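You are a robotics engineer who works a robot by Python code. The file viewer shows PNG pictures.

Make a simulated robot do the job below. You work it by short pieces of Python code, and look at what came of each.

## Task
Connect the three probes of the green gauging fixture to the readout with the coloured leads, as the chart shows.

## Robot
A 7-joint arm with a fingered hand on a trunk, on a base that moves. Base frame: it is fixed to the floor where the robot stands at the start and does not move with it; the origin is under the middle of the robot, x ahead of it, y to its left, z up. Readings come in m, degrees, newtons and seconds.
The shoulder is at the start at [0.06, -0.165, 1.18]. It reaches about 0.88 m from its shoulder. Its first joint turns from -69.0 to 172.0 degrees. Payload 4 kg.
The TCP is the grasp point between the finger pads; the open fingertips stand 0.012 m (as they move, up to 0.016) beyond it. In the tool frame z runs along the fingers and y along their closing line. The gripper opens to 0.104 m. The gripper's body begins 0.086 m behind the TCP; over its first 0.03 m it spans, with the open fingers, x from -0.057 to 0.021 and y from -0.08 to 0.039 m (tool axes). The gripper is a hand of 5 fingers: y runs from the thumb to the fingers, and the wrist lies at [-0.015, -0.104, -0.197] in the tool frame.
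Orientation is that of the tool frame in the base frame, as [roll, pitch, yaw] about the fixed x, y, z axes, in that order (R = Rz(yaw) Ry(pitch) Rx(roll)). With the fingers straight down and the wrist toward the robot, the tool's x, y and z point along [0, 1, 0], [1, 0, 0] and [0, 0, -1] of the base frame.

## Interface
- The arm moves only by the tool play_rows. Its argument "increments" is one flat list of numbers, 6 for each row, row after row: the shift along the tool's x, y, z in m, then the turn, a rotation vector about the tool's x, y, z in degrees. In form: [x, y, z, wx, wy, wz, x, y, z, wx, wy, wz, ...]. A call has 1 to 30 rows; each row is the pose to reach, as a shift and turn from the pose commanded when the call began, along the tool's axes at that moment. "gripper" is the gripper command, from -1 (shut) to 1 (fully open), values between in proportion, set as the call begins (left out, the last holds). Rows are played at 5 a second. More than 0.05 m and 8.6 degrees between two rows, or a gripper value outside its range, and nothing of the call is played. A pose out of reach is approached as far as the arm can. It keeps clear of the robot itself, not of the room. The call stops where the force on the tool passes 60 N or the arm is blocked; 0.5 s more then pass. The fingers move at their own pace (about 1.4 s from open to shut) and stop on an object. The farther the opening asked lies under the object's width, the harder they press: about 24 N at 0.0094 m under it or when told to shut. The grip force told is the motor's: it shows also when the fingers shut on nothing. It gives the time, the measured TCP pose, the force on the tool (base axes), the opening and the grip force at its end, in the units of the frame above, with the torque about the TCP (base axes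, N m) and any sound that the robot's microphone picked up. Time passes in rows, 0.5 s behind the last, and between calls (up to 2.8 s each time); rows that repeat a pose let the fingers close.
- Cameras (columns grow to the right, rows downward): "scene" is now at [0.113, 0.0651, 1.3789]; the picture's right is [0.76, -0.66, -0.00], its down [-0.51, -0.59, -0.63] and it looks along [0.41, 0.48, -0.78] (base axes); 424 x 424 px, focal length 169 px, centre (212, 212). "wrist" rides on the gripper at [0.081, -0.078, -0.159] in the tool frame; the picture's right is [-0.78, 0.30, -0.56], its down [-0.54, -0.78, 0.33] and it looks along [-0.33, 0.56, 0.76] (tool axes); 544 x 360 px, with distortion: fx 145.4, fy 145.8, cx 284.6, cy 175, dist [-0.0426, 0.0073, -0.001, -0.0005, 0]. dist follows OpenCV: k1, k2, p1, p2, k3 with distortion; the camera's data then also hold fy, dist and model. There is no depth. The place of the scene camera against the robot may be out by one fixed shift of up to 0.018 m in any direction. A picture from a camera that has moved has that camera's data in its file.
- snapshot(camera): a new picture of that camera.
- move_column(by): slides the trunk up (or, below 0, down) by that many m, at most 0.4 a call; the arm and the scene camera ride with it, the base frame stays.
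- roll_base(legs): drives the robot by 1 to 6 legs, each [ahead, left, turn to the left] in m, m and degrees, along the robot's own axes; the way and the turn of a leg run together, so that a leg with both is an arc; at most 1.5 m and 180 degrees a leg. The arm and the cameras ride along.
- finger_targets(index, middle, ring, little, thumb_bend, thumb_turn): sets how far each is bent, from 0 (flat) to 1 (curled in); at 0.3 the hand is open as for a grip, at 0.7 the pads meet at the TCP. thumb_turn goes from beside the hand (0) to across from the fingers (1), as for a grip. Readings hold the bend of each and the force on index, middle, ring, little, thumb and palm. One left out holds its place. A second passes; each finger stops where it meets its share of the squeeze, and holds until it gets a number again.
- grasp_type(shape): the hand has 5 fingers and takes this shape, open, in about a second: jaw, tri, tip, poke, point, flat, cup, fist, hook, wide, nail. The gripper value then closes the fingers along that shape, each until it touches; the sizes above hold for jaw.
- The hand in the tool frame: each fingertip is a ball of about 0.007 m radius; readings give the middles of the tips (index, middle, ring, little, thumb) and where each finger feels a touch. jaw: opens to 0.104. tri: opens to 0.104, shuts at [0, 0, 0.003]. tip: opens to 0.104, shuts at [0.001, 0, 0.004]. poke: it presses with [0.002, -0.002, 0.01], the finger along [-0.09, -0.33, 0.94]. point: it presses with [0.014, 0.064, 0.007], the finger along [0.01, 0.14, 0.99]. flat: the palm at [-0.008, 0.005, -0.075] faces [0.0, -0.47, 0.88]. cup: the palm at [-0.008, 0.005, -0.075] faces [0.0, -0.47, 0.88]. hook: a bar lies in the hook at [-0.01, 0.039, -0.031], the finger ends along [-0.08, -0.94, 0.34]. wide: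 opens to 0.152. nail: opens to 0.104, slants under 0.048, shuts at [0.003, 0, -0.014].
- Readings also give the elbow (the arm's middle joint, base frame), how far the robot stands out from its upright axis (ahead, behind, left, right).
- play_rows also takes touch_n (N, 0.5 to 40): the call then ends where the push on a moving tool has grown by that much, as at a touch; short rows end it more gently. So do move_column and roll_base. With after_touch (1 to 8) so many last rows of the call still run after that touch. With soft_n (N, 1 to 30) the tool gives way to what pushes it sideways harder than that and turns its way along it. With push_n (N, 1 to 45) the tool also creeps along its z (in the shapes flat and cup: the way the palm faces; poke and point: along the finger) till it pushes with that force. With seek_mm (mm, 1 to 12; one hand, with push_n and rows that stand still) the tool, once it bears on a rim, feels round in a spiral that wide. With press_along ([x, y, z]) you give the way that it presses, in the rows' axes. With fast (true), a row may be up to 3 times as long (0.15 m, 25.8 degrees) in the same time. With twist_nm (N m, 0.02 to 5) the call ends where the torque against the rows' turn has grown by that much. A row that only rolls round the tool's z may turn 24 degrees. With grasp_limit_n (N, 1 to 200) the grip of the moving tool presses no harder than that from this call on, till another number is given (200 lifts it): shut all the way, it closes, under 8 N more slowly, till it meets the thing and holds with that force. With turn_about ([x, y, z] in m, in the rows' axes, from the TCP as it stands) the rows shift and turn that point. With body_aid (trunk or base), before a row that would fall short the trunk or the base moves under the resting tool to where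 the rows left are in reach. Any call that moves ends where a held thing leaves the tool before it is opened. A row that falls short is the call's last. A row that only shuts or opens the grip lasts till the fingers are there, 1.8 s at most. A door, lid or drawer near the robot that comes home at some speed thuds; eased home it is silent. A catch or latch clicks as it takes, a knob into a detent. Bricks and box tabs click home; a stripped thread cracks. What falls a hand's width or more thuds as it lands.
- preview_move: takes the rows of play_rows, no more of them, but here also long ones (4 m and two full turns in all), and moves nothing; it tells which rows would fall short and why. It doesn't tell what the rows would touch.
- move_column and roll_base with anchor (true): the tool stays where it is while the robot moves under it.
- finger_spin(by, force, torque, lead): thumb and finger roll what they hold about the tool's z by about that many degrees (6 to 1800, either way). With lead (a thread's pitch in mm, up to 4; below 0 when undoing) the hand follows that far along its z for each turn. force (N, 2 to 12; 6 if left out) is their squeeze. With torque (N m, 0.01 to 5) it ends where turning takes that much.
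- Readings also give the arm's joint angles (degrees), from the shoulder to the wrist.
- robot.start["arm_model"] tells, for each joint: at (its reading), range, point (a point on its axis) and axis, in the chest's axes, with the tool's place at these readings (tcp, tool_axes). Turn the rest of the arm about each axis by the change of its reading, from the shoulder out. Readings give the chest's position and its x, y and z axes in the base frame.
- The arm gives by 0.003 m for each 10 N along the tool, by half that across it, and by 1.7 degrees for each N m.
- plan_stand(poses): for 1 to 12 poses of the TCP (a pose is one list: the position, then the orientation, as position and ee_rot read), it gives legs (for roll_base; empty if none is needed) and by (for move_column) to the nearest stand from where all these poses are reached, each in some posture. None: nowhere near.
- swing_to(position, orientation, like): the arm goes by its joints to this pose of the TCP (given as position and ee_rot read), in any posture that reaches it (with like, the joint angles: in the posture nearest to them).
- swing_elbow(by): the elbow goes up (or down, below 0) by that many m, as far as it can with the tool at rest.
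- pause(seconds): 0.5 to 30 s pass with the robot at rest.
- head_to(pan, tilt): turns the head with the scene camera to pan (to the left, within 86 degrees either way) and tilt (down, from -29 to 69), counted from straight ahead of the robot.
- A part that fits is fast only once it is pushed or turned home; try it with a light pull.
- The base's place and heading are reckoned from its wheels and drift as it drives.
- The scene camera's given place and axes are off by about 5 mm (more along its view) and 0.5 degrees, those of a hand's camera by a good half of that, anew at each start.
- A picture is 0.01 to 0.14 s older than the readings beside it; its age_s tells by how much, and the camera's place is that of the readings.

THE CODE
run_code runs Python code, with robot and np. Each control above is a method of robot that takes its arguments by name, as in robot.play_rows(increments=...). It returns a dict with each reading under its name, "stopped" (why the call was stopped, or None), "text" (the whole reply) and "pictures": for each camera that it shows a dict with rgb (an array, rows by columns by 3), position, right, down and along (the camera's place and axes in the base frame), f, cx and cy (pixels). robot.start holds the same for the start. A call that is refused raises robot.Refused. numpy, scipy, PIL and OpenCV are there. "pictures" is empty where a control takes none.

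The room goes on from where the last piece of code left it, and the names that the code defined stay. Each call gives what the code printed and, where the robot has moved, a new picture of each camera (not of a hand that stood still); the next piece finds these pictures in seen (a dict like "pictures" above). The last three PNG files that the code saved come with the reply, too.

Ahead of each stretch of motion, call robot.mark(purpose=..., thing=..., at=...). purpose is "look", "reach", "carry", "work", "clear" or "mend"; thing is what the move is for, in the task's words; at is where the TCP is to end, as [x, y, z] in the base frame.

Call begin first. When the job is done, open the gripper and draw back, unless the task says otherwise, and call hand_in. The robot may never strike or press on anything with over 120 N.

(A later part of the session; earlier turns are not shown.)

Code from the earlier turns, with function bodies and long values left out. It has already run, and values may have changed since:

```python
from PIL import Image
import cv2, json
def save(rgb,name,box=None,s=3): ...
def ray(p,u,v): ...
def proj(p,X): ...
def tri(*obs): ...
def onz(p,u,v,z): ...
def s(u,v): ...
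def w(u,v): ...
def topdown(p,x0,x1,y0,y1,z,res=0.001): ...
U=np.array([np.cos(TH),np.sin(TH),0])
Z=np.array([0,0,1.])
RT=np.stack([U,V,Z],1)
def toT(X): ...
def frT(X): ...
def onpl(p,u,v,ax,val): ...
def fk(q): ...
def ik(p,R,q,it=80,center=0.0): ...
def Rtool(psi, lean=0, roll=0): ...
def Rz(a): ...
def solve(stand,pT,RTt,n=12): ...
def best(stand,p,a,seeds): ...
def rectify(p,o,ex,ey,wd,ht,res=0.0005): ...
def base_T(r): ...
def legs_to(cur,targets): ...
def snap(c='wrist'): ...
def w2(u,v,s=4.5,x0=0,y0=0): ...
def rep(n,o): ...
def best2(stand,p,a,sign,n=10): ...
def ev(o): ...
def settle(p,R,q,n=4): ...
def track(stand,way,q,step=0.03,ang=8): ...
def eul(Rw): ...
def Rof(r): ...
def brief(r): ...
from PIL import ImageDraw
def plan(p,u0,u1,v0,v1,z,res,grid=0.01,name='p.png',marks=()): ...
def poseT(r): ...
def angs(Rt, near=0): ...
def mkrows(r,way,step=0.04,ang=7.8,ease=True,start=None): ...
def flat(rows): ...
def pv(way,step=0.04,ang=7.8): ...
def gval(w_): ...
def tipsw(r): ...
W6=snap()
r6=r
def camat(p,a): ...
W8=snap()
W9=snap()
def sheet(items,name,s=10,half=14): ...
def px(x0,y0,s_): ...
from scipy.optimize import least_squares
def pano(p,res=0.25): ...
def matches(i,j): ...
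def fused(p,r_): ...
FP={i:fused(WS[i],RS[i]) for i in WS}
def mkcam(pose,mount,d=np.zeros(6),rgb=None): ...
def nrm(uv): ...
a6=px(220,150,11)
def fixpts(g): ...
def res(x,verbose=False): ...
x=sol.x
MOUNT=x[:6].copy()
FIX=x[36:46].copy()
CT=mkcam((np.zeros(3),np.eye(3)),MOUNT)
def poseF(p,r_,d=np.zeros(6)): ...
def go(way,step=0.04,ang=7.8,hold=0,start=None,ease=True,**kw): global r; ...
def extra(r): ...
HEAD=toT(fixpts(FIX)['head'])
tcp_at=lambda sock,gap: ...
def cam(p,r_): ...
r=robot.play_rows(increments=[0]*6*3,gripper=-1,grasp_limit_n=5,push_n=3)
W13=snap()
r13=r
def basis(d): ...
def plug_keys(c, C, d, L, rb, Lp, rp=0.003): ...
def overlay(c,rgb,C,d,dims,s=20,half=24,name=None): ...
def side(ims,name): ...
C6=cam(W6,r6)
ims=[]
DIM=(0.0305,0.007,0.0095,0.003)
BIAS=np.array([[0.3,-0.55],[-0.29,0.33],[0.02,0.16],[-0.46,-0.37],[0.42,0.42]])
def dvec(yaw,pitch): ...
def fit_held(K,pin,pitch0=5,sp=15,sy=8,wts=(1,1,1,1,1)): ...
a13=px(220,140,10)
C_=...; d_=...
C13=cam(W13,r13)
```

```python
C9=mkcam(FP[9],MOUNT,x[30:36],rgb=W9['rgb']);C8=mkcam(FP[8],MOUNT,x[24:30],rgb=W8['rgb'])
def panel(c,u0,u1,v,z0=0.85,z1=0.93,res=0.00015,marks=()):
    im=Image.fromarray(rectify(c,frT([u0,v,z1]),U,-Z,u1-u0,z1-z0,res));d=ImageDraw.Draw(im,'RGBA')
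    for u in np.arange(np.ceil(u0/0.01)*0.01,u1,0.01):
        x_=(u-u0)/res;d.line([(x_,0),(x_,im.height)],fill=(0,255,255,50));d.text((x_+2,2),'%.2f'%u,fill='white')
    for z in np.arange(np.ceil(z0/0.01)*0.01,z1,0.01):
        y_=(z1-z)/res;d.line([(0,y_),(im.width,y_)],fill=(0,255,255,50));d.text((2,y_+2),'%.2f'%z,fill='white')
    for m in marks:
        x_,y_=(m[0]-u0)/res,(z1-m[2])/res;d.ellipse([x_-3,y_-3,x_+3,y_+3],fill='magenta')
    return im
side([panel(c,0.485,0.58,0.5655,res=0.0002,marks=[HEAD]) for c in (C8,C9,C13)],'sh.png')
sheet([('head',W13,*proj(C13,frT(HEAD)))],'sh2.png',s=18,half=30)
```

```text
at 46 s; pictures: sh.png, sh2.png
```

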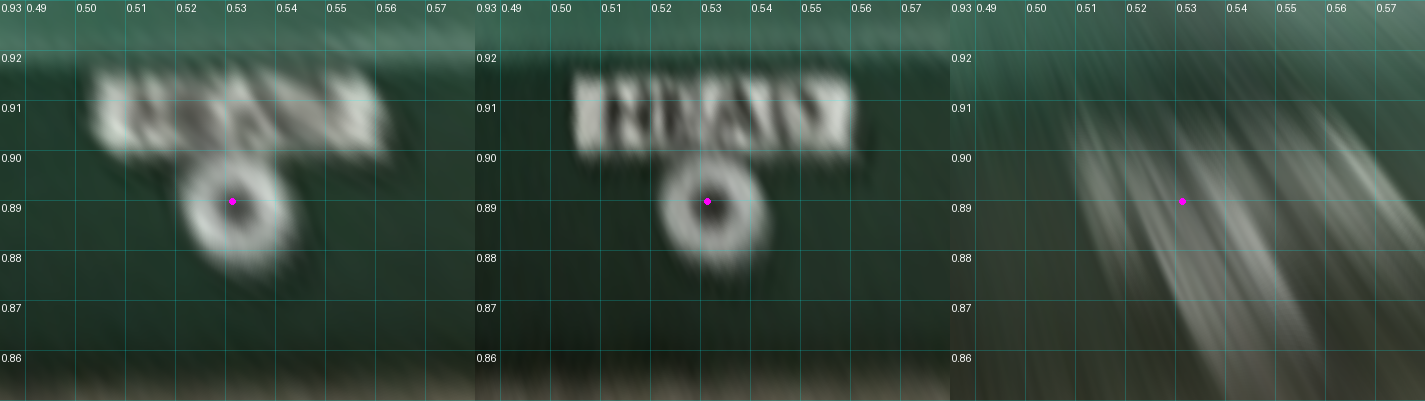

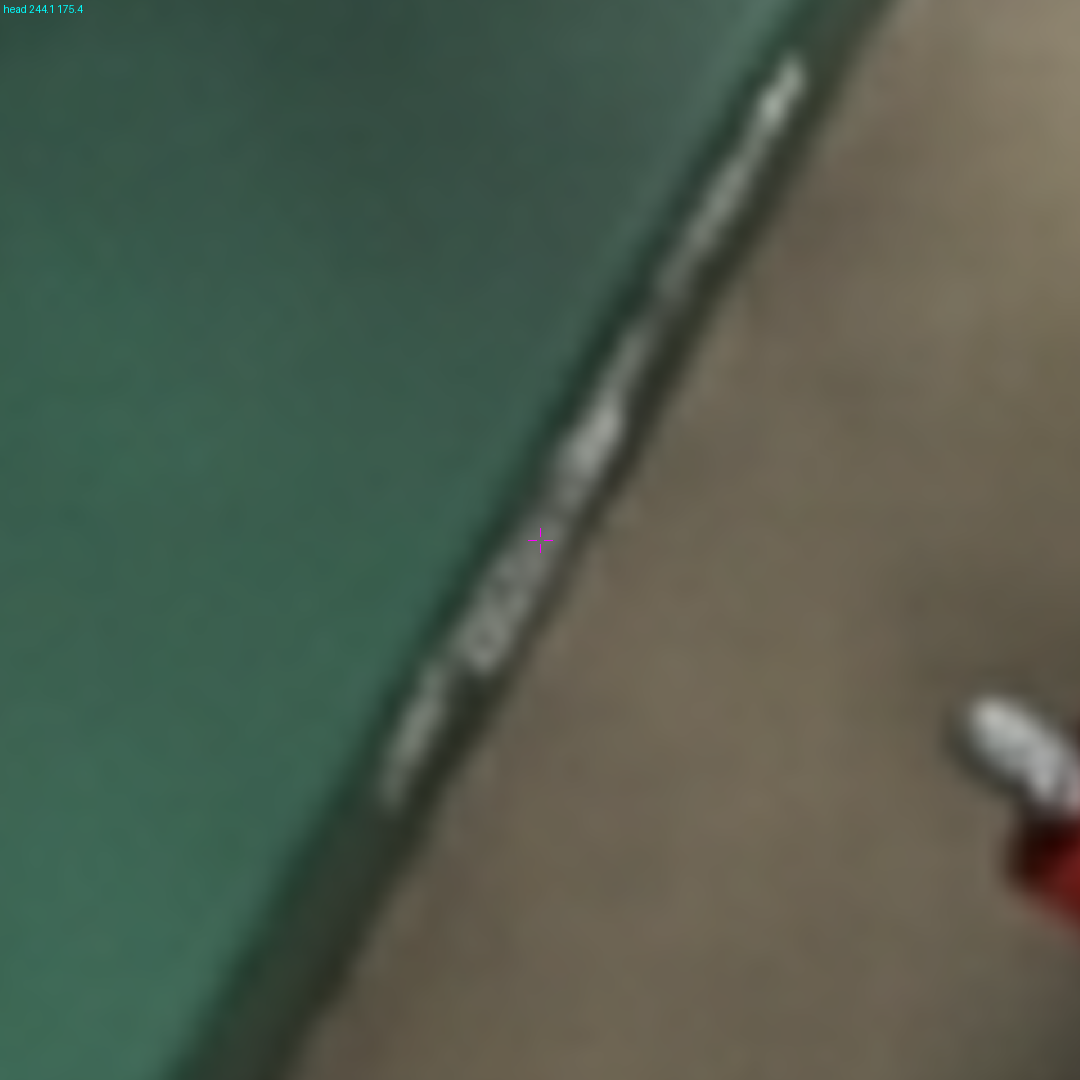

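```python
robot.mark(purpose="carry",thing="red lead, first plug, to the fixture's HEAD socket",at=frT([0.533,0.542,0.875]).round(3).tolist())
tip=np.array([0.0324,-0.0017,-0.0145]);A=(0,0,0);Ra=Rtool(*A)
go([(tcp_at(HEAD,0.008),A)],step=0.008,ang=4,hold=1,start=poseF(W13,r13),grasp_limit_n=12)
print(r['fingertips'],r.get('touch'))
W14=snap();r14=r;pf=poseF(W14,r14);print('tip-sock',(pf[0]+pf[1]@tip-HEAD)*1000)
side([overlay(CT,W14['rgb'],C_,d_,DIM,s=15)],'sh.png')
```

```text
t 47.9 stop None | T [0.5328 0.5226 0.8741] F(T) [ 0.   0.3 -0.3] open 0.0079 grip 11.8 q [57.3, 53.7, -85.9, 84.6, 72.0, -29.5, -0.8] elbowT [0.14 0.54 1.21] ff [10.9, 0.0, 0.1, 0.0, 11.1, 0.0] chest z 1.3251
  rows 6 ang [ 0.  -0.2  0.2] err mm [-0.3 -1.9 -1.1]
[[0.0035, 0.0097, -0.0119], [-0.0086, -0.0019, -0.058], [-0.0254, -0.0034, -0.0648], [-0.0369, -0.0058, -0.0704], [0.0022, -0.013, -0.0151]] [[0.0026, 0.0056, -0.0126], None, None, None, [0.0022, -0.0079, -0.0124]]
tip-sock [-0.4686 -9.2931 -0.8339]
at 48 s; pictures: scene, wrist, sh.png
```

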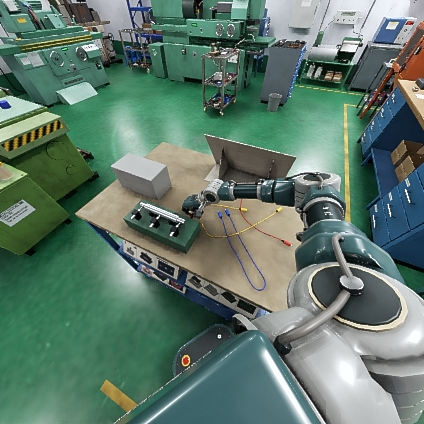

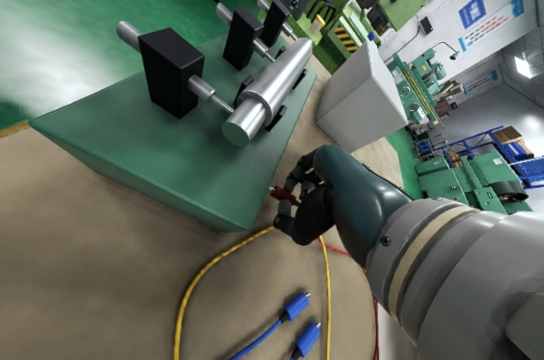

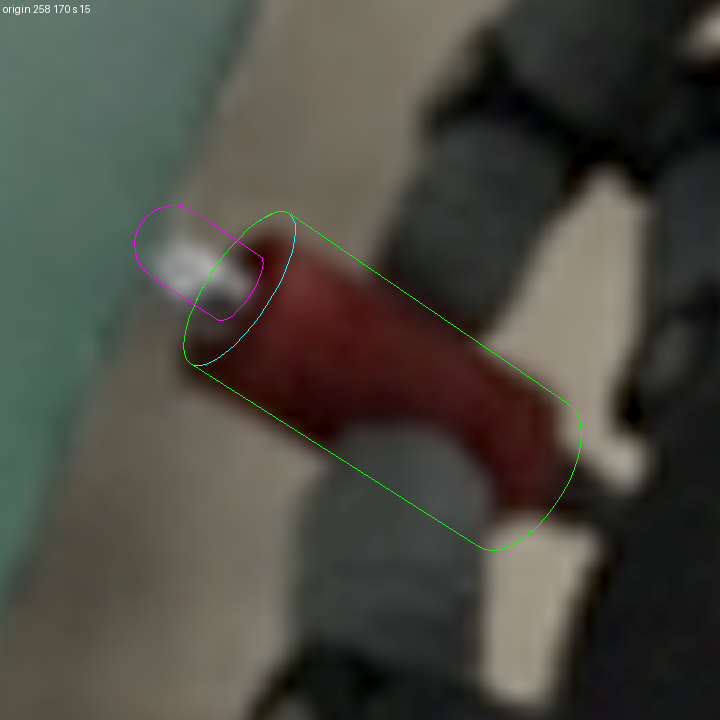

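```python
ov=lambda u0,v0,s_:(lambda X,Y:(u0+X/s_,v0+Y/s_))
o=ov(258,170,15)
C2,d2,tip2=fit_held([o(*k) for k in [(140,250),(280,232),(186,378),(562,405),(503,518)]],(0.0025,-0.0012,-0.0127),pitch0=0,wts=(0.2,1,1,0.8,0.6))
side([overlay(CT,(np.clip(W14['rgb']*1.8,0,255)).astype(np.uint8),C2,d2,DIM,s=15),overlay(CT,W13['rgb'],C2,d2,DIM,s=15)],'sh.png')
```

```text
C [ 0.0069 -0.0019 -0.0126] yaw,pitch [-5.4 -2.5] sd [1.5 2.6] tip [ 0.0318 -0.0043 -0.0136] res [-0.4  0.3 -0.6 -0.7  0.8  0.3  1.1 -0.5 -1.4  1.  -0.3  0.3 -0.2 -0.7]
at 48 s; pictures: sh.png
```

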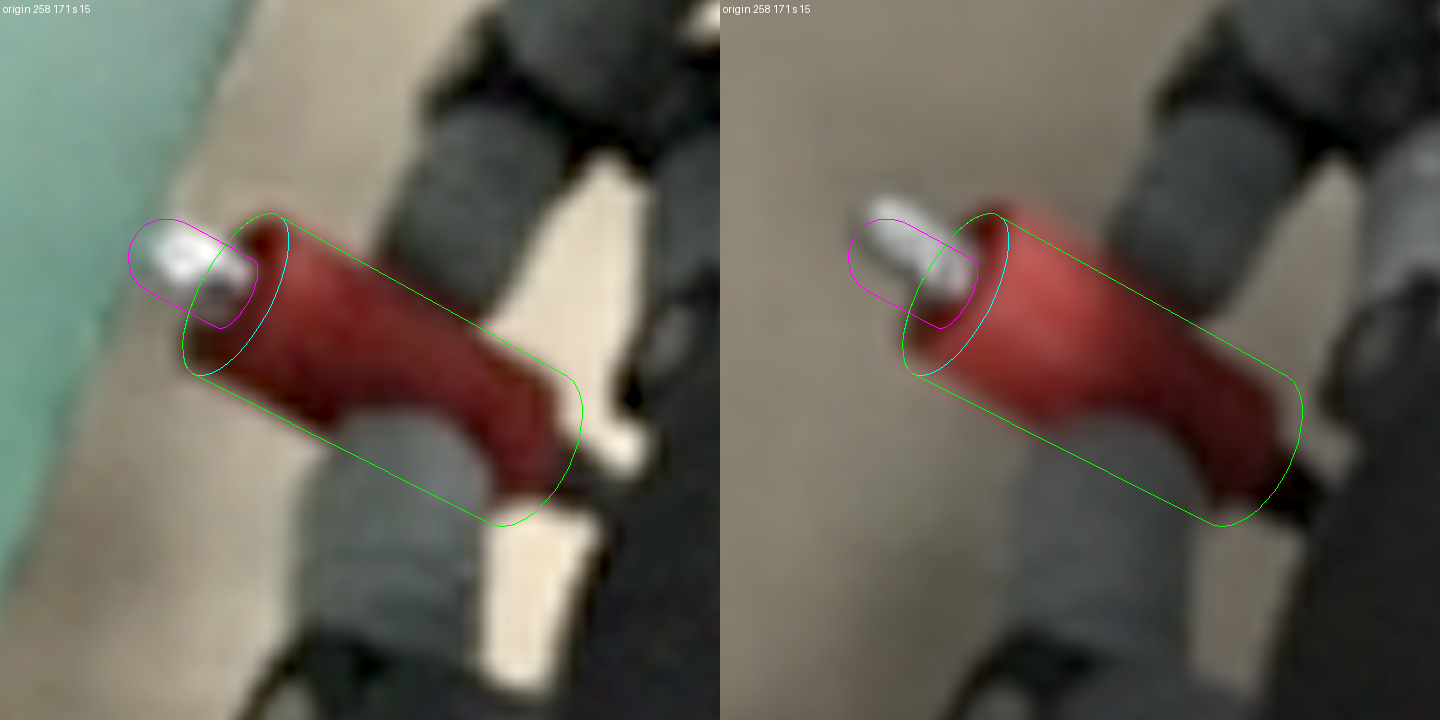

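```python
tip=np.array([0.0318,-0.004,-0.0138]);A=(-4,-1,0);Ra=Rtool(*A)
robot.mark(purpose="work",thing="red plug into the fixture's HEAD socket",at=frT(tcp_at(HEAD,-0.0095)).round(3).tolist())
go([(tcp_at(HEAD,0.004),A),(tcp_at(HEAD,-0.012),A)],step=0.003,ang=2,start=poseF(W14,r14),touch_n=3,ease=False)
print(r['fingertips'],r.get('touch'))
W15=snap();r15=r;pf=poseF(W15,r15);print('tip-sock',(pf[0]+pf[1]@tip-HEAD)*1000)
side([overlay(CT,(np.clip(W15['rgb']*1.5,0,255)).astype(np.uint8),C2,d2,DIM,s=15)],'sh.png')
```

```text
t 49.7 stop stopped in row 6: the force on the tool changed by as much as was asked; the commanded pose now lies on the row's line, as far along as the tool got | T [0.5329 0.533  0.8765] F(T) [ 0.2 -1.1 -0.7] open 0.007 grip 12.0 q [55.5, 54.1, -84.2, 88.9, 58.9, -31.4, 13.6] elbowT [0.13 0.54 1.2 ] ff [10.9, 0.1, 0.0, 0.0, 10.8, 0.0] chest z 1.3251
  rows 8 ang [-3.9 -1.4  0. ] err mm [ -0.3 -11.6   0.1]
  >> stopped in row 6: the force on the tool changed by as much as was asked; the commanded pose now lies on the row's line, as far along as the tool got
[[0.0056, 0.0098, -0.0134], [-0.0095, -0.0018, -0.0589], [-0.0254, -0.0034, -0.0648], [-0.0369, -0.0058, -0.0704], [0.0011, -0.0131, -0.0159]] [[0.005, 0.0047, -0.0111], None, None, None, [0.0028, -0.0094, -0.0127]]
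tip-sock [ 0.0774  1.1371 -0.0459]
at 50 s; pictures: scene, wrist, sh.png
```

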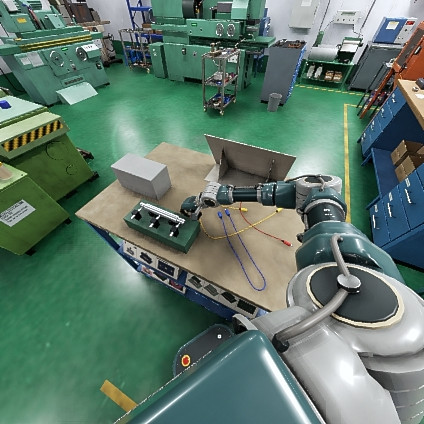

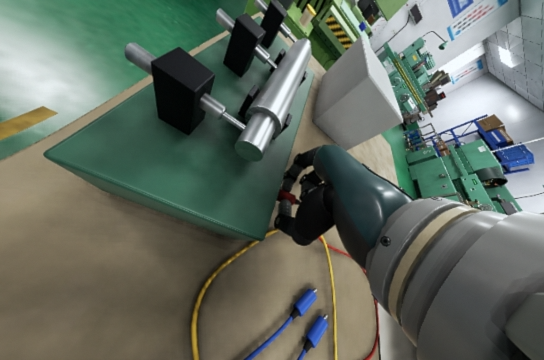

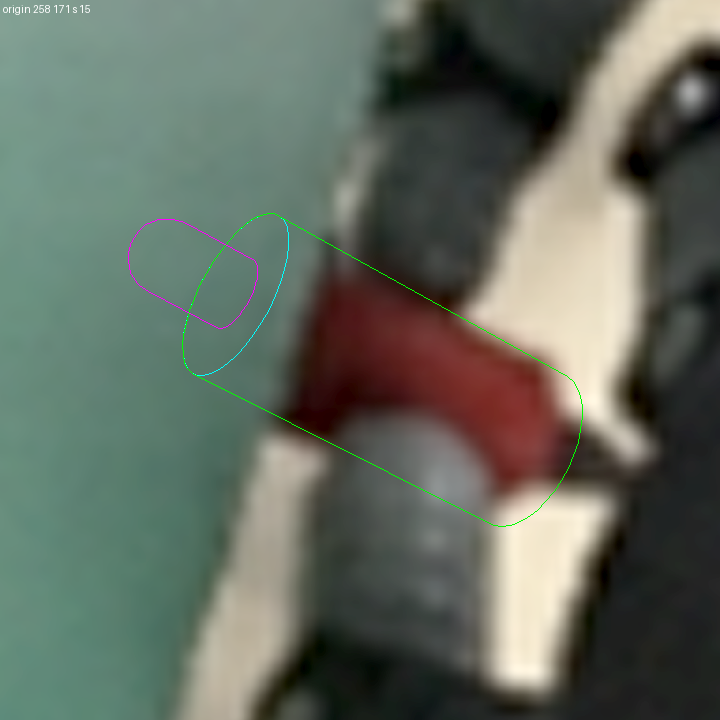

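```python
tip=np.array([0.0312,-0.0074,-0.0132]);A=(-11,-1,0);Ra=Rtool(*A)
st_=poseF(W15,r15)
go([(st_[0]-[0,0.002,0],(-7,-1,0)),(tcp_at(HEAD,0.0015),A),(tcp_at(HEAD,-0.012),A)],step=0.003,ang=3,start=st_,touch_n=3,ease=False)
print(r['fingertips'],r.get('touch'))
W16=snap();r16=r;pf=poseF(W16,r16);print('tip-sock',(pf[0]+pf[1]@tip-HEAD)*1000)
side([overlay(CT,(np.clip(W_['rgb']*1.5,0,255)).astype(np.uint8),C2,d2,DIM,s=15) for W_ in (W15,W16)],'sh.png')
save(snap('scene')['rgb'],'s.png',(165,175,235,245),14)
```

```text
t 51.5 stop stopped in row 5: the force on the tool changed by as much as was asked; the commanded pose now lies on the row's line, as far along as the tool got | T [0.5319 0.5321 0.879 ] F(T) [-0.2 -1.3  0.7] open 0.0069 grip 11.4 q [53.0, 54.0, -81.2, 90.7, 50.0, -34.8, 26.2] elbowT [0.13 0.54 1.2 ] ff [11.5, 0.1, 0.1, 0.0, 11.3, 0.0] chest z 1.3251
  rows 7 ang [-11.   -0.8   0.3] err mm [ -0.8 -12.5   2. ]
  >> stopped in row 5: the force on the tool changed by as much as was asked; the commanded pose now lies on the row's line, as far along as the tool got
[[0.007, 0.0105, -0.0133], [-0.0095, -0.0018, -0.0589], [-0.0254, -0.0034, -0.0648], [-0.0369, -0.0058, -0.0704], [0.0014, -0.0135, -0.0153]] [[0.0053, 0.0048, -0.0111], None, None, None, [0.0041, -0.0094, -0.0136]]
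tip-sock [-0.5963 -0.139   1.0691]
at 51 s; pictures: scene, wrist, sh.png, s.png
```

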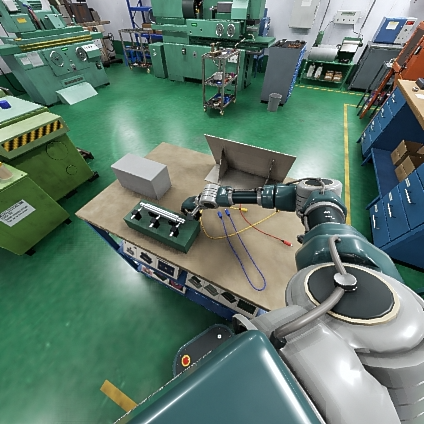

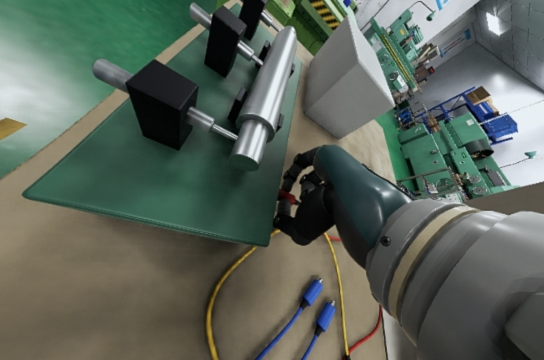

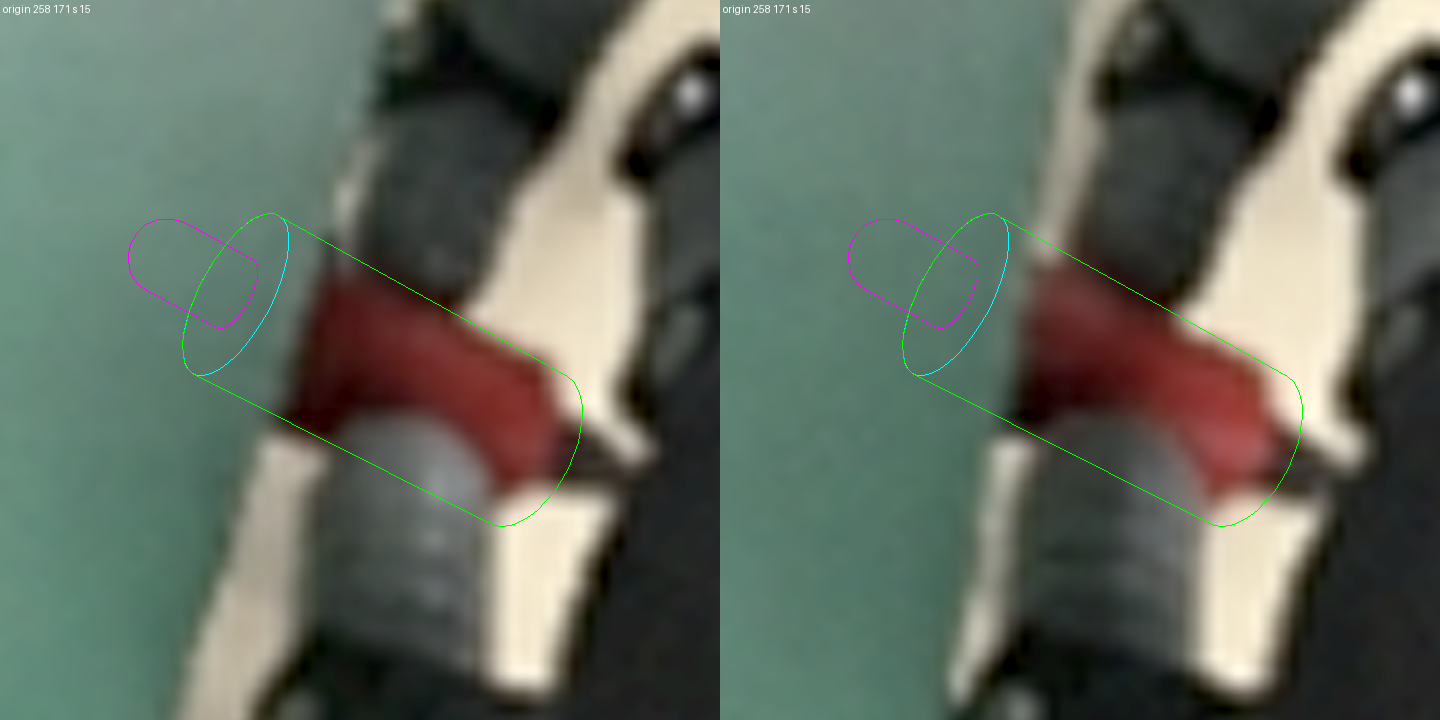

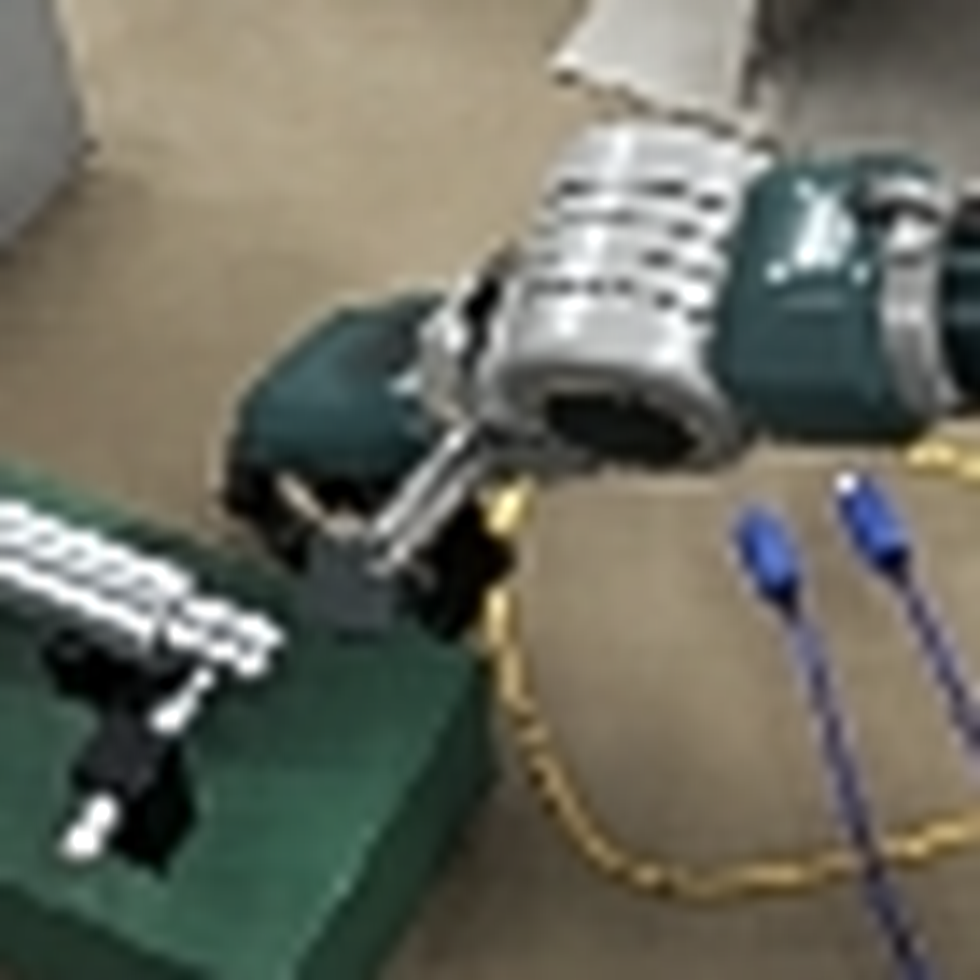

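```python
def axrows(dT,n,r_=None):
    Rt=poseT(r if r_ is None else r_)[1];v=Rt.T@np.array(dT,float)
    return flat([np.r_[v*(i+1)/n,0,0,0] for i in range(n)])
r=robot.play_rows(increments=axrows([0,0.012,-0.0007],8),touch_n=6);brief(r);extra(r);print(r['fingertips'],r.get('touch'),np.array(r['ft_torque'])@RT)
W17=snap();r17=r;pf=poseF(W17,r17);print('tip-sock',(pf[0]+pf[1]@tip-HEAD)*1000)
side([overlay(CT,(np.clip(W_['rgb']*1.5,0,255)).astype(np.uint8),C2,d2,DIM,s=15) for W_ in (W16,W17)],'sh.png')
```

```text
t 53.0 stop stopped in row 5: the force on the tool changed by as much as was asked; the commanded pose now lies on the row's line, as far along as the tool got | T [0.5321 0.5325 0.8788] F(T) [-0.3 -1.5 -0.5] open 0.0069 grip 11.7 q [52.9, 54.0, -81.1, 90.7, 49.9, -34.9, 26.2] elbowT [0.13 0.54 1.2 ] ff [11.6, 0.0, 0.0, 0.0, 11.0, 0.1] chest z 1.3258
  >> stopped in row 5: the force on the tool changed by as much as was asked; the commanded pose now lies on the row's line, as far along as the tool got
[[0.0059, 0.0101, -0.0127], [-0.0095, -0.0018, -0.0589], [-0.0254, -0.0034, -0.0648], [-0.0369, -0.0058, -0.0704], [0.0031, -0.0138, -0.0151]] [[0.0048, 0.0047, -0.0113], None, None, None, [0.0029, -0.0092, -0.0127]] [ 0.0231 -0.0216 -0.03  ]
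tip-sock [-0.3557  1.3604  1.1602]
at 53 s; pictures: scene, wrist, sh.png
```

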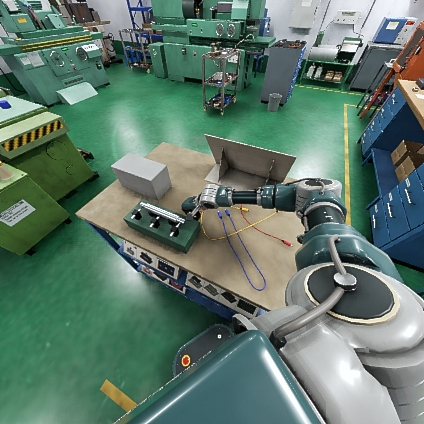

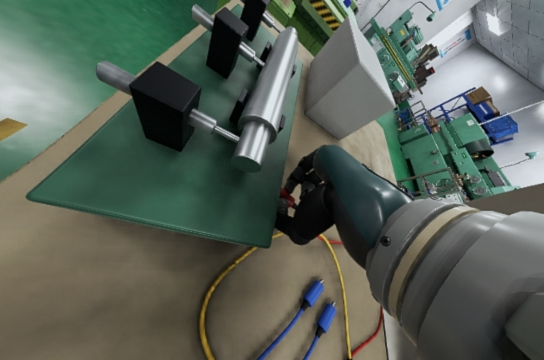

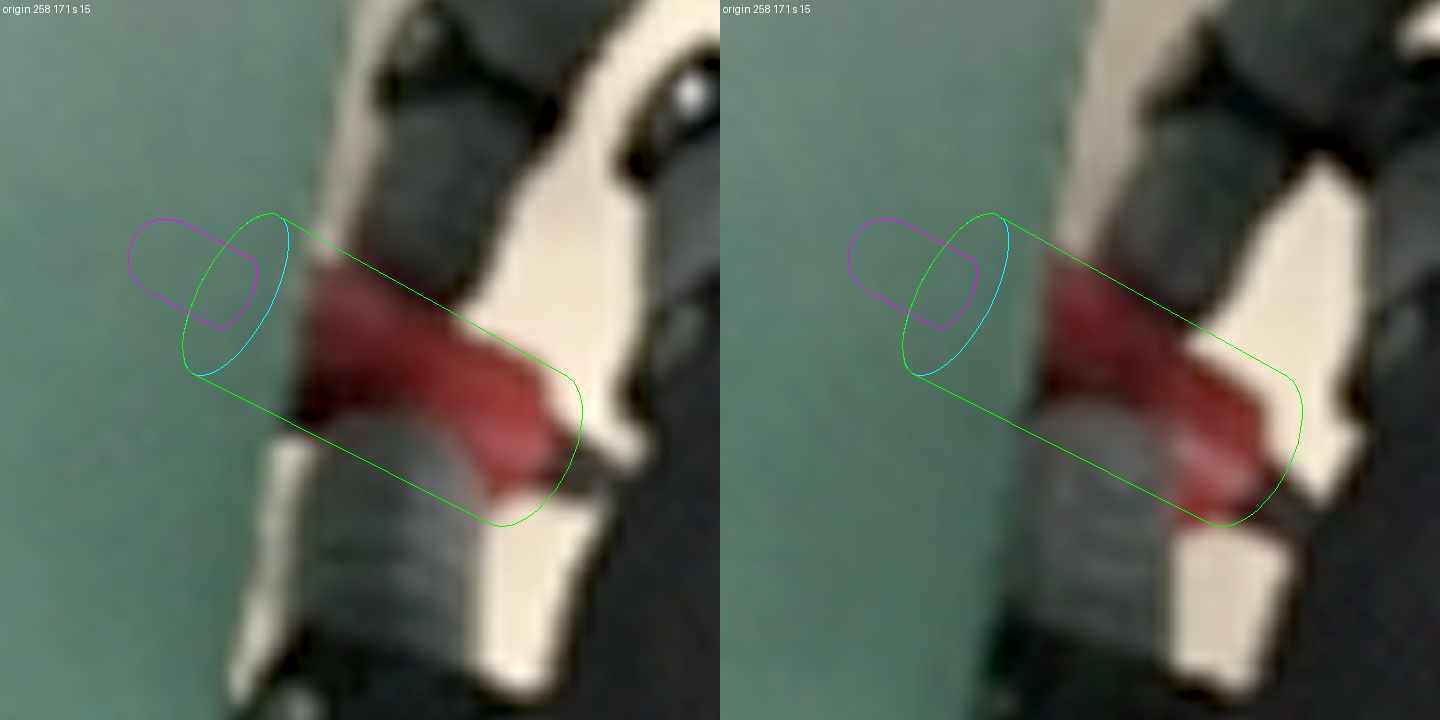

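```python
robot.mark(purpose="mend",thing="red lead, first plug (set down to regrip with three fingers)",at=frT([0.548,0.508,0.845]).round(3).tolist())
go([((0.536,0.518,0.874),(-6,-1,0)),((0.548,0.508,0.8455),(0,0,0))],step=0.012,ang=4,hold=1,start=poseF(W17,r17))
W18=snap();r18=r;print(r['fingertips'],r.get('touch'))
side([overlay(CT,(np.clip(W_['rgb']*1.3,0,255)).astype(np.uint8),C2,d2,DIM,s=15) for W_ in (W17,W18)],'sh.png')
```

```text
t 55.0 stop None | T [0.5479 0.5064 0.8469] F(T) [-2.2  0.   3.7] open 0.0074 grip 11.6 q [55.5, 48.8, -85.2, 74.9, 78.7, -26.9, -9.8] elbowT [0.16 0.55 1.19] ff [11.0, 0.0, 0.0, 0.0, 13.3, 0.1] chest z 1.3244
  rows 7 ang [-0.4 -0.3 -0.2] err mm [-0.1 -1.6  1.4]
[[0.0042, 0.0098, -0.0132], [-0.0095, -0.0018, -0.0589], [-0.0254, -0.0034, -0.0648], [-0.0369, -0.0058, -0.0704], [0.0047, -0.0146, -0.0142]] [[0.0048, 0.0048, -0.0111], None, None, None, [0.0036, -0.0088, -0.0118]]
at 55 s; pictures: scene, wrist, sh.png
```

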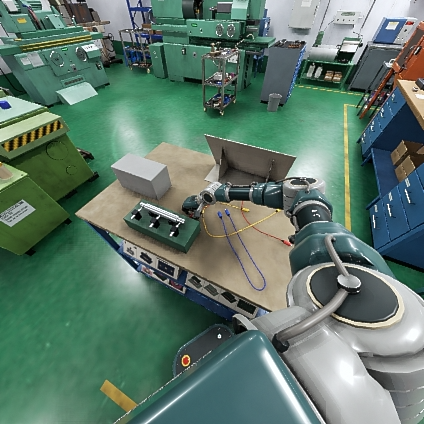

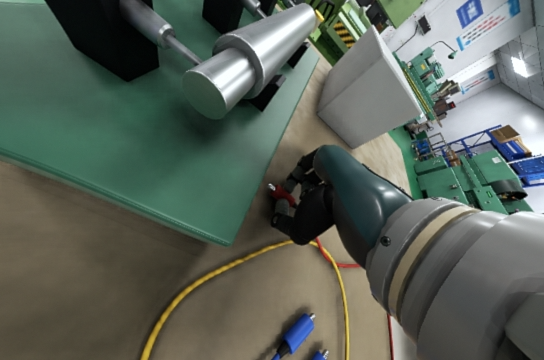

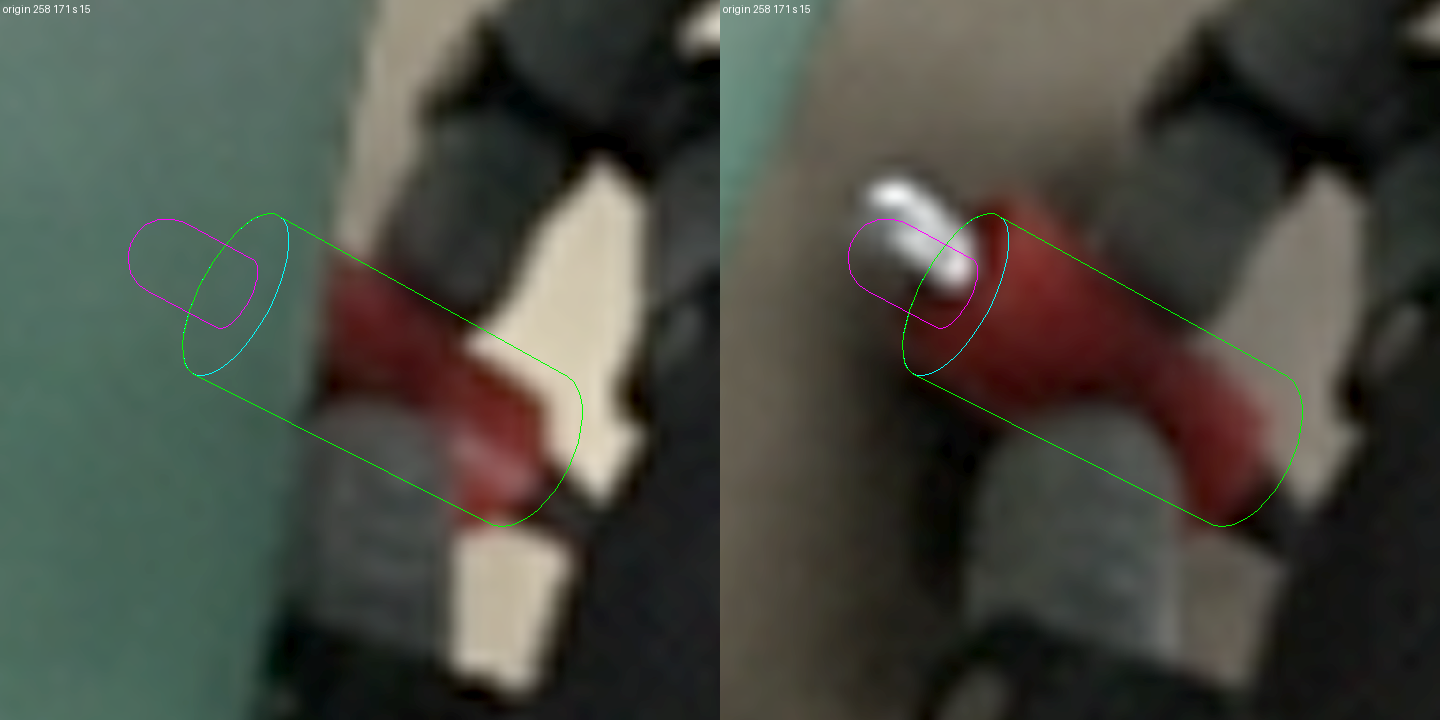

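```python
p0=poseF(W18,r18)[0]
r=robot.play_rows(increments=flat([[0,0,-0.001,0,0,0],[0,0,-0.001,0,0,0],[0,0,-0.008,0,0,0],[0,0,-0.022,0,0,0],[0,0,-0.034,0,0,0]]),gripper=gval(0.032));brief(r)
r=robot.grasp_type(shape='tri');brief(r)
W19=snap();r19=r;C19=cam(W19,r19)
plan(C19,0.49,0.61,0.45,0.57,0.857,0.00012,name='p1.png')
sheet([('',W19,*proj(C19,frT([0.547,0.512,0.857])))],'sh.png',s=18,half=25)
```

```text
t 57.4 stop None | T [0.5482 0.5067 0.8782] F(T) [ 0.1 -0.  -1.1] open 0.0324 grip 0.0 q [59.1, 51.5, -86.4, 79.8, 77.9, -29.5, -6.5] elbowT [0.15 0.54 1.21] ff [0.1, 0.0, 0.0, 0.0, 0.0, 0.0] chest z 1.3258
t 58.3 stop None | T [0.5482 0.5067 0.878 ] F(T) [ 0.5 -0.3  0.8] open 0.1005 grip 0.0 q [59.1, 51.5, -86.4, 79.7, 77.9, -29.5, -6.6] elbowT [0.15 0.54 1.21] ff [0.0, 0.1, 0.1, 0.0, 0.1, 0.0] chest z 1.3258
at 58 s; pictures: scene, wrist, p1.png, sh.png
```

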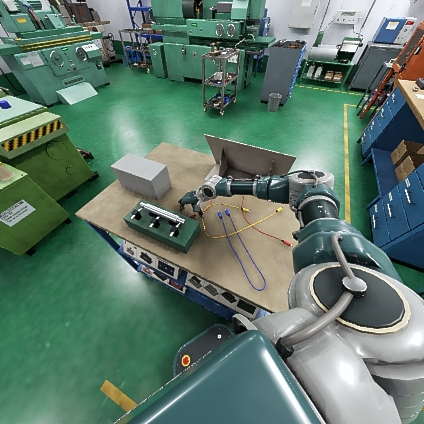

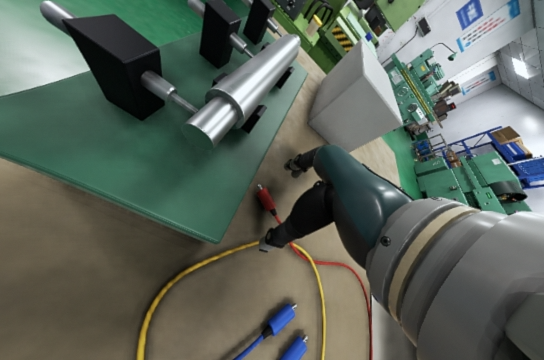

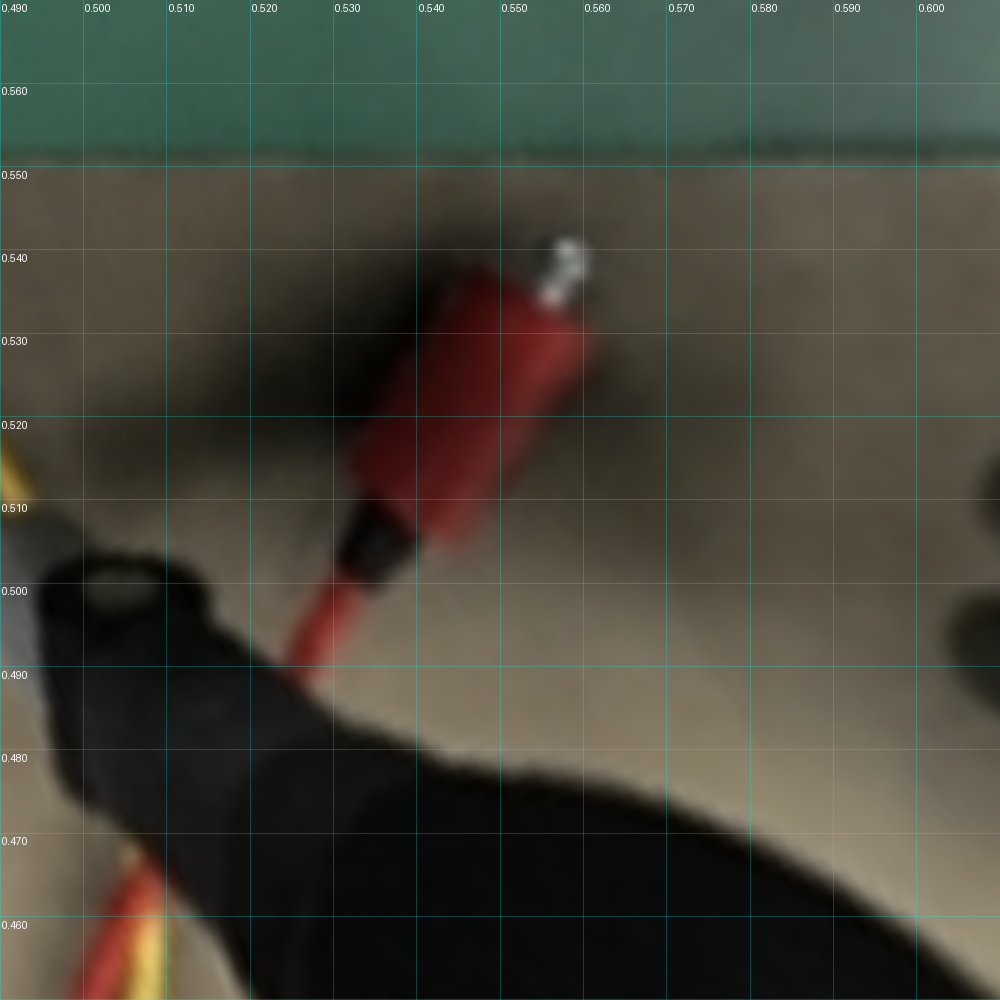

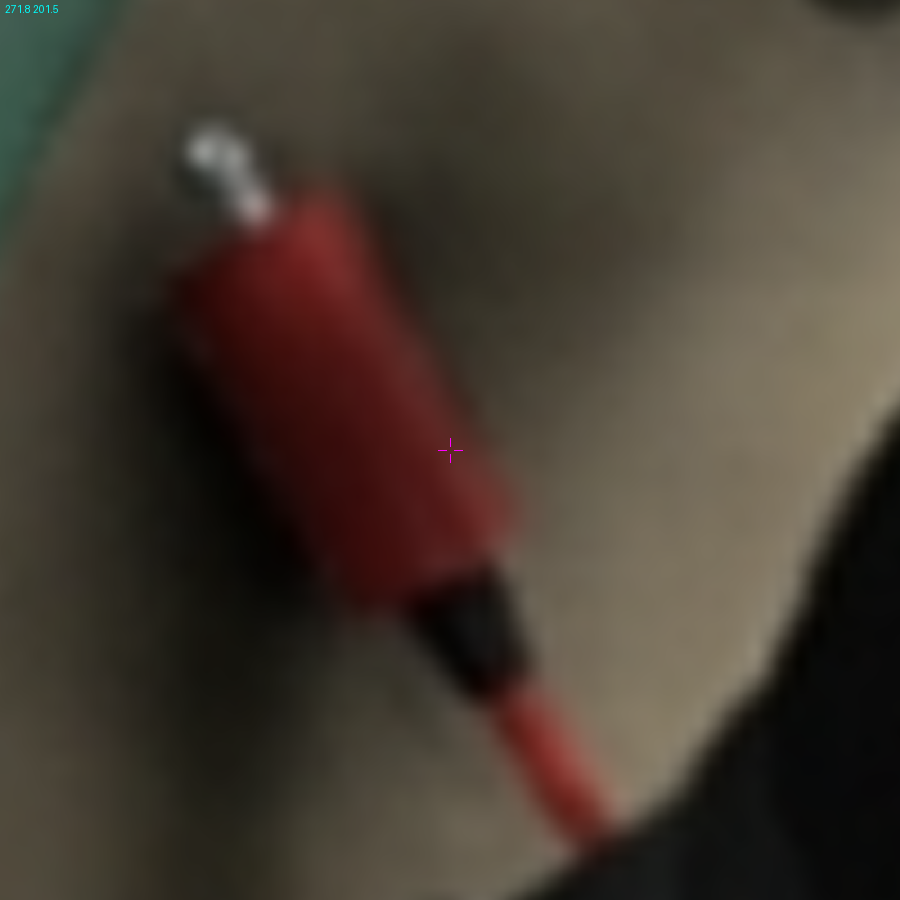

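```python
print('post top',[toT(tri((C19,*a),(C13,*b),(C9,*c))[0]) for a,b,c in [((107,68),(128,84),(130,126)),((161,60),(162,68),(152,118))]])
robot.mark(purpose="mend",thing="red lead, first plug (regrip)",at=frT([0.545,0.519,0.861]).round(3).tolist())
A=(-21,0,-2);c=np.array([0.546,0.521,0])-0.0015*Rtool(*A)[:,0]
go([((c[0],c[1],0.877),A)],step=0.01,ang=5,hold=1,start=poseF(W19,r19),gripper=gval(0.032))
go([((c[0],c[1],0.856),A)],step=0.006,touch_n=3,ease=False)
print(r['fingertips'],r.get('touch'))
W20=snap();r20=r;C20=cam(W20,r20)
plan(C20,0.49,0.61,0.45,0.57,0.857,0.00012,name='p1.png',marks=toT(tipsw(r)))
```

```text
post top [array([0.5205, 0.6568, 0.9572]), array([0.5383, 0.645 , 0.9637])]
t 60.9 stop None | T [0.5464 0.5187 0.8782] F(T) [0.4 0.7 0.8] open 0.0317 grip 0.1 q [50.8, 52.1, -78.1, 89.8, 38.9, -37.6, 42.1] elbowT [0.13 0.54 1.18] ff [0.0, 0.1, 0.0, 0.0, 0.0, 0.0] chest z 1.3258
  rows 7 ang [-21.1   0.   -2.1] err mm [ 1.  -0.9  1.2]
t 62.4 stop stopped in row 4: the force on the tool changed by as much as was asked; the commanded pose now lies on the row's line, as far along as the tool got | T [0.5448 0.5209 0.8629] F(T) [ 0.2 -0.2  0.4] open 0.0319 grip 0.0 q [49.3, 51.2, -78.0, 88.0, 37.7, -36.2, 42.2] elbowT [0.14 0.55 1.18] ff [0.1, 0.0, 0.0, 0.0, 0.0, 0.0] chest z 1.3257
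  rows 4 ang [-20.8   0.   -2. ] err mm [-0.7  1.3  6.9]
  >> stopped in row 4: the force on the tool changed by as much as was asked; the commanded pose now lies on the row's line, as far along as the tool got
[[0.0087, 0.0221, 0.0038], [-0.0087, 0.0229, 0.0037], [-0.0243, -0.0068, -0.0549], [-0.0353, -0.0082, -0.0622], [0.0004, -0.0235, 0.0028]] None
at 62 s; pictures: scene, wrist, p1.png
```

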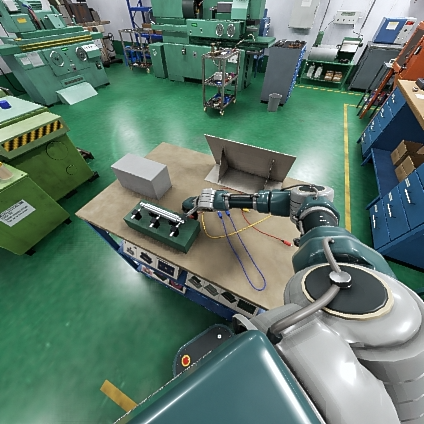

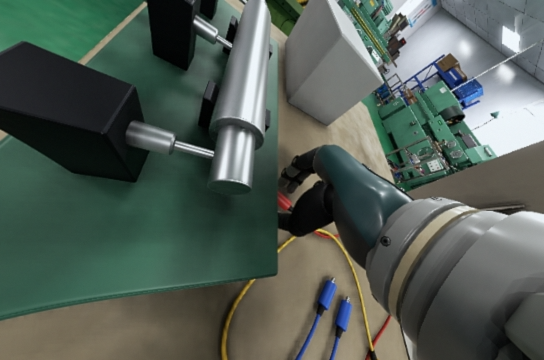

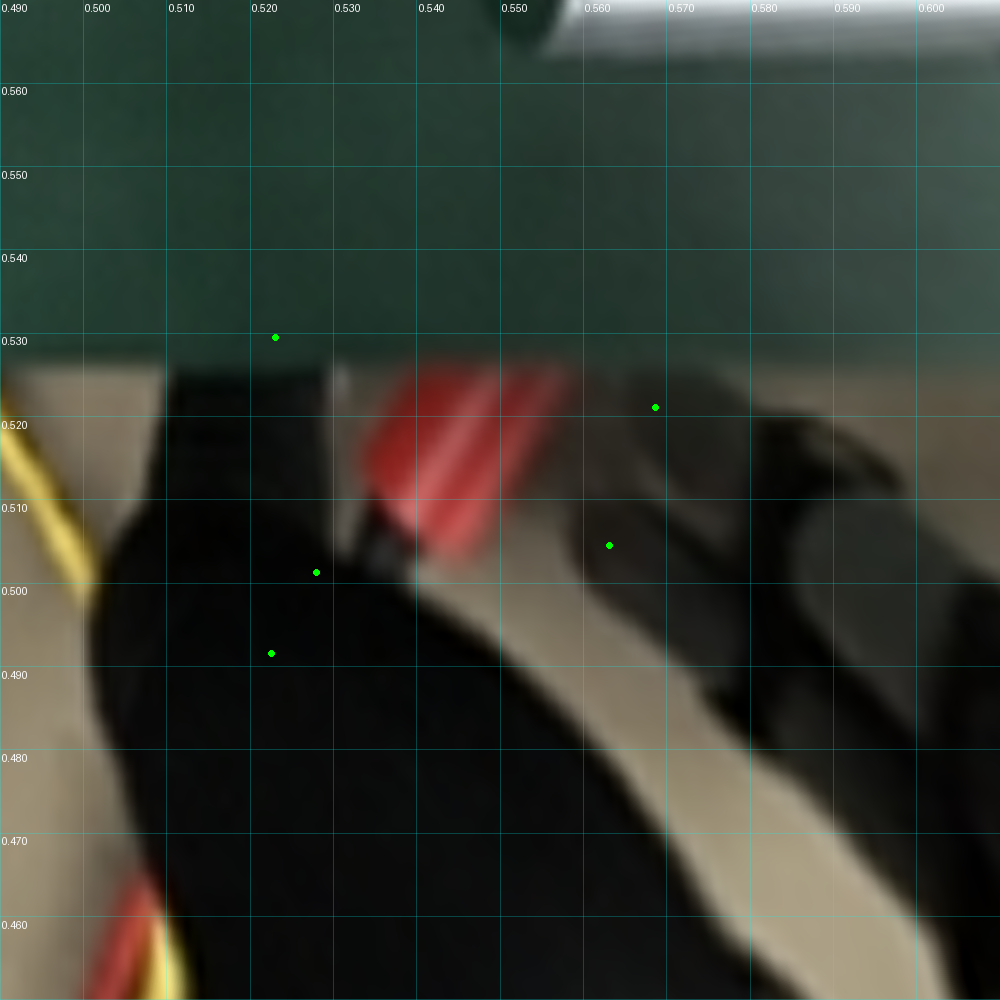

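```python
r=robot.play_rows(increments=[0]*6*2,push_n=5);brief(r);extra(r);print(r['fingertips'],r.get('touch'))
r=robot.play_rows(increments=[0]*6*3,gripper=-1,grasp_limit_n=7,push_n=5);brief(r);extra(r);print(r['fingertips'],r.get('touch'))
W21=snap();r21=r;print(poseF(W21,r21)[0])
sheet([('',W21,282,196)],'sh.png',s=18,half=25)
```

```text
t 62.9 stop None | T [0.5448 0.5203 0.8627] F(T) [-1.   0.6  4.7] open 0.032 grip 0.0 q [49.3, 51.1, -78.0, 87.7, 37.9, -35.9, 42.0] elbowT [0.14 0.55 1.18] ff [0.0, 0.0, 0.0, 0.1, 5.1, 0.0] chest z 1.3254
  >> mean force: [-0.45, 0.45, 2.79]
[[0.0087, 0.0221, 0.0038], [-0.0087, 0.0229, 0.0037], [-0.0243, -0.0068, -0.0549], [-0.0353, -0.0082, -0.0622], [0.0004, -0.0235, 0.0028]] [None, None, None, None, [0.0036, -0.0265, 0.0125]]
t 64.8 stop None | T [0.5453 0.521  0.8629] F(T) [-1.2 -0.3  3.8] open 0.0068 grip 7.0 q [49.4, 51.0, -78.0, 87.6, 38.1, -36.0, 41.9] elbowT [0.14 0.54 1.18] ff [4.1, 3.8, 0.1, 0.0, 10.6, 0.1] chest z 1.3253
  >> mean force: [-1.17, 0.0, 3.89]
[[0.0086, 0.0099, 0.0055], [-0.0081, 0.0083, 0.004], [-0.0254, -0.0067, -0.0595], [-0.0366, -0.0071, -0.0659], [0.0002, -0.016, 0.0028]] [[0.01, 0.0047, 0.005], [-0.0085, 0.0027, 0.0043], None, None, [0.0, -0.0125, 0.0056]]
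[0.5454 0.521  0.8635]
at 65 s; pictures: scene, wrist, sh.png
```

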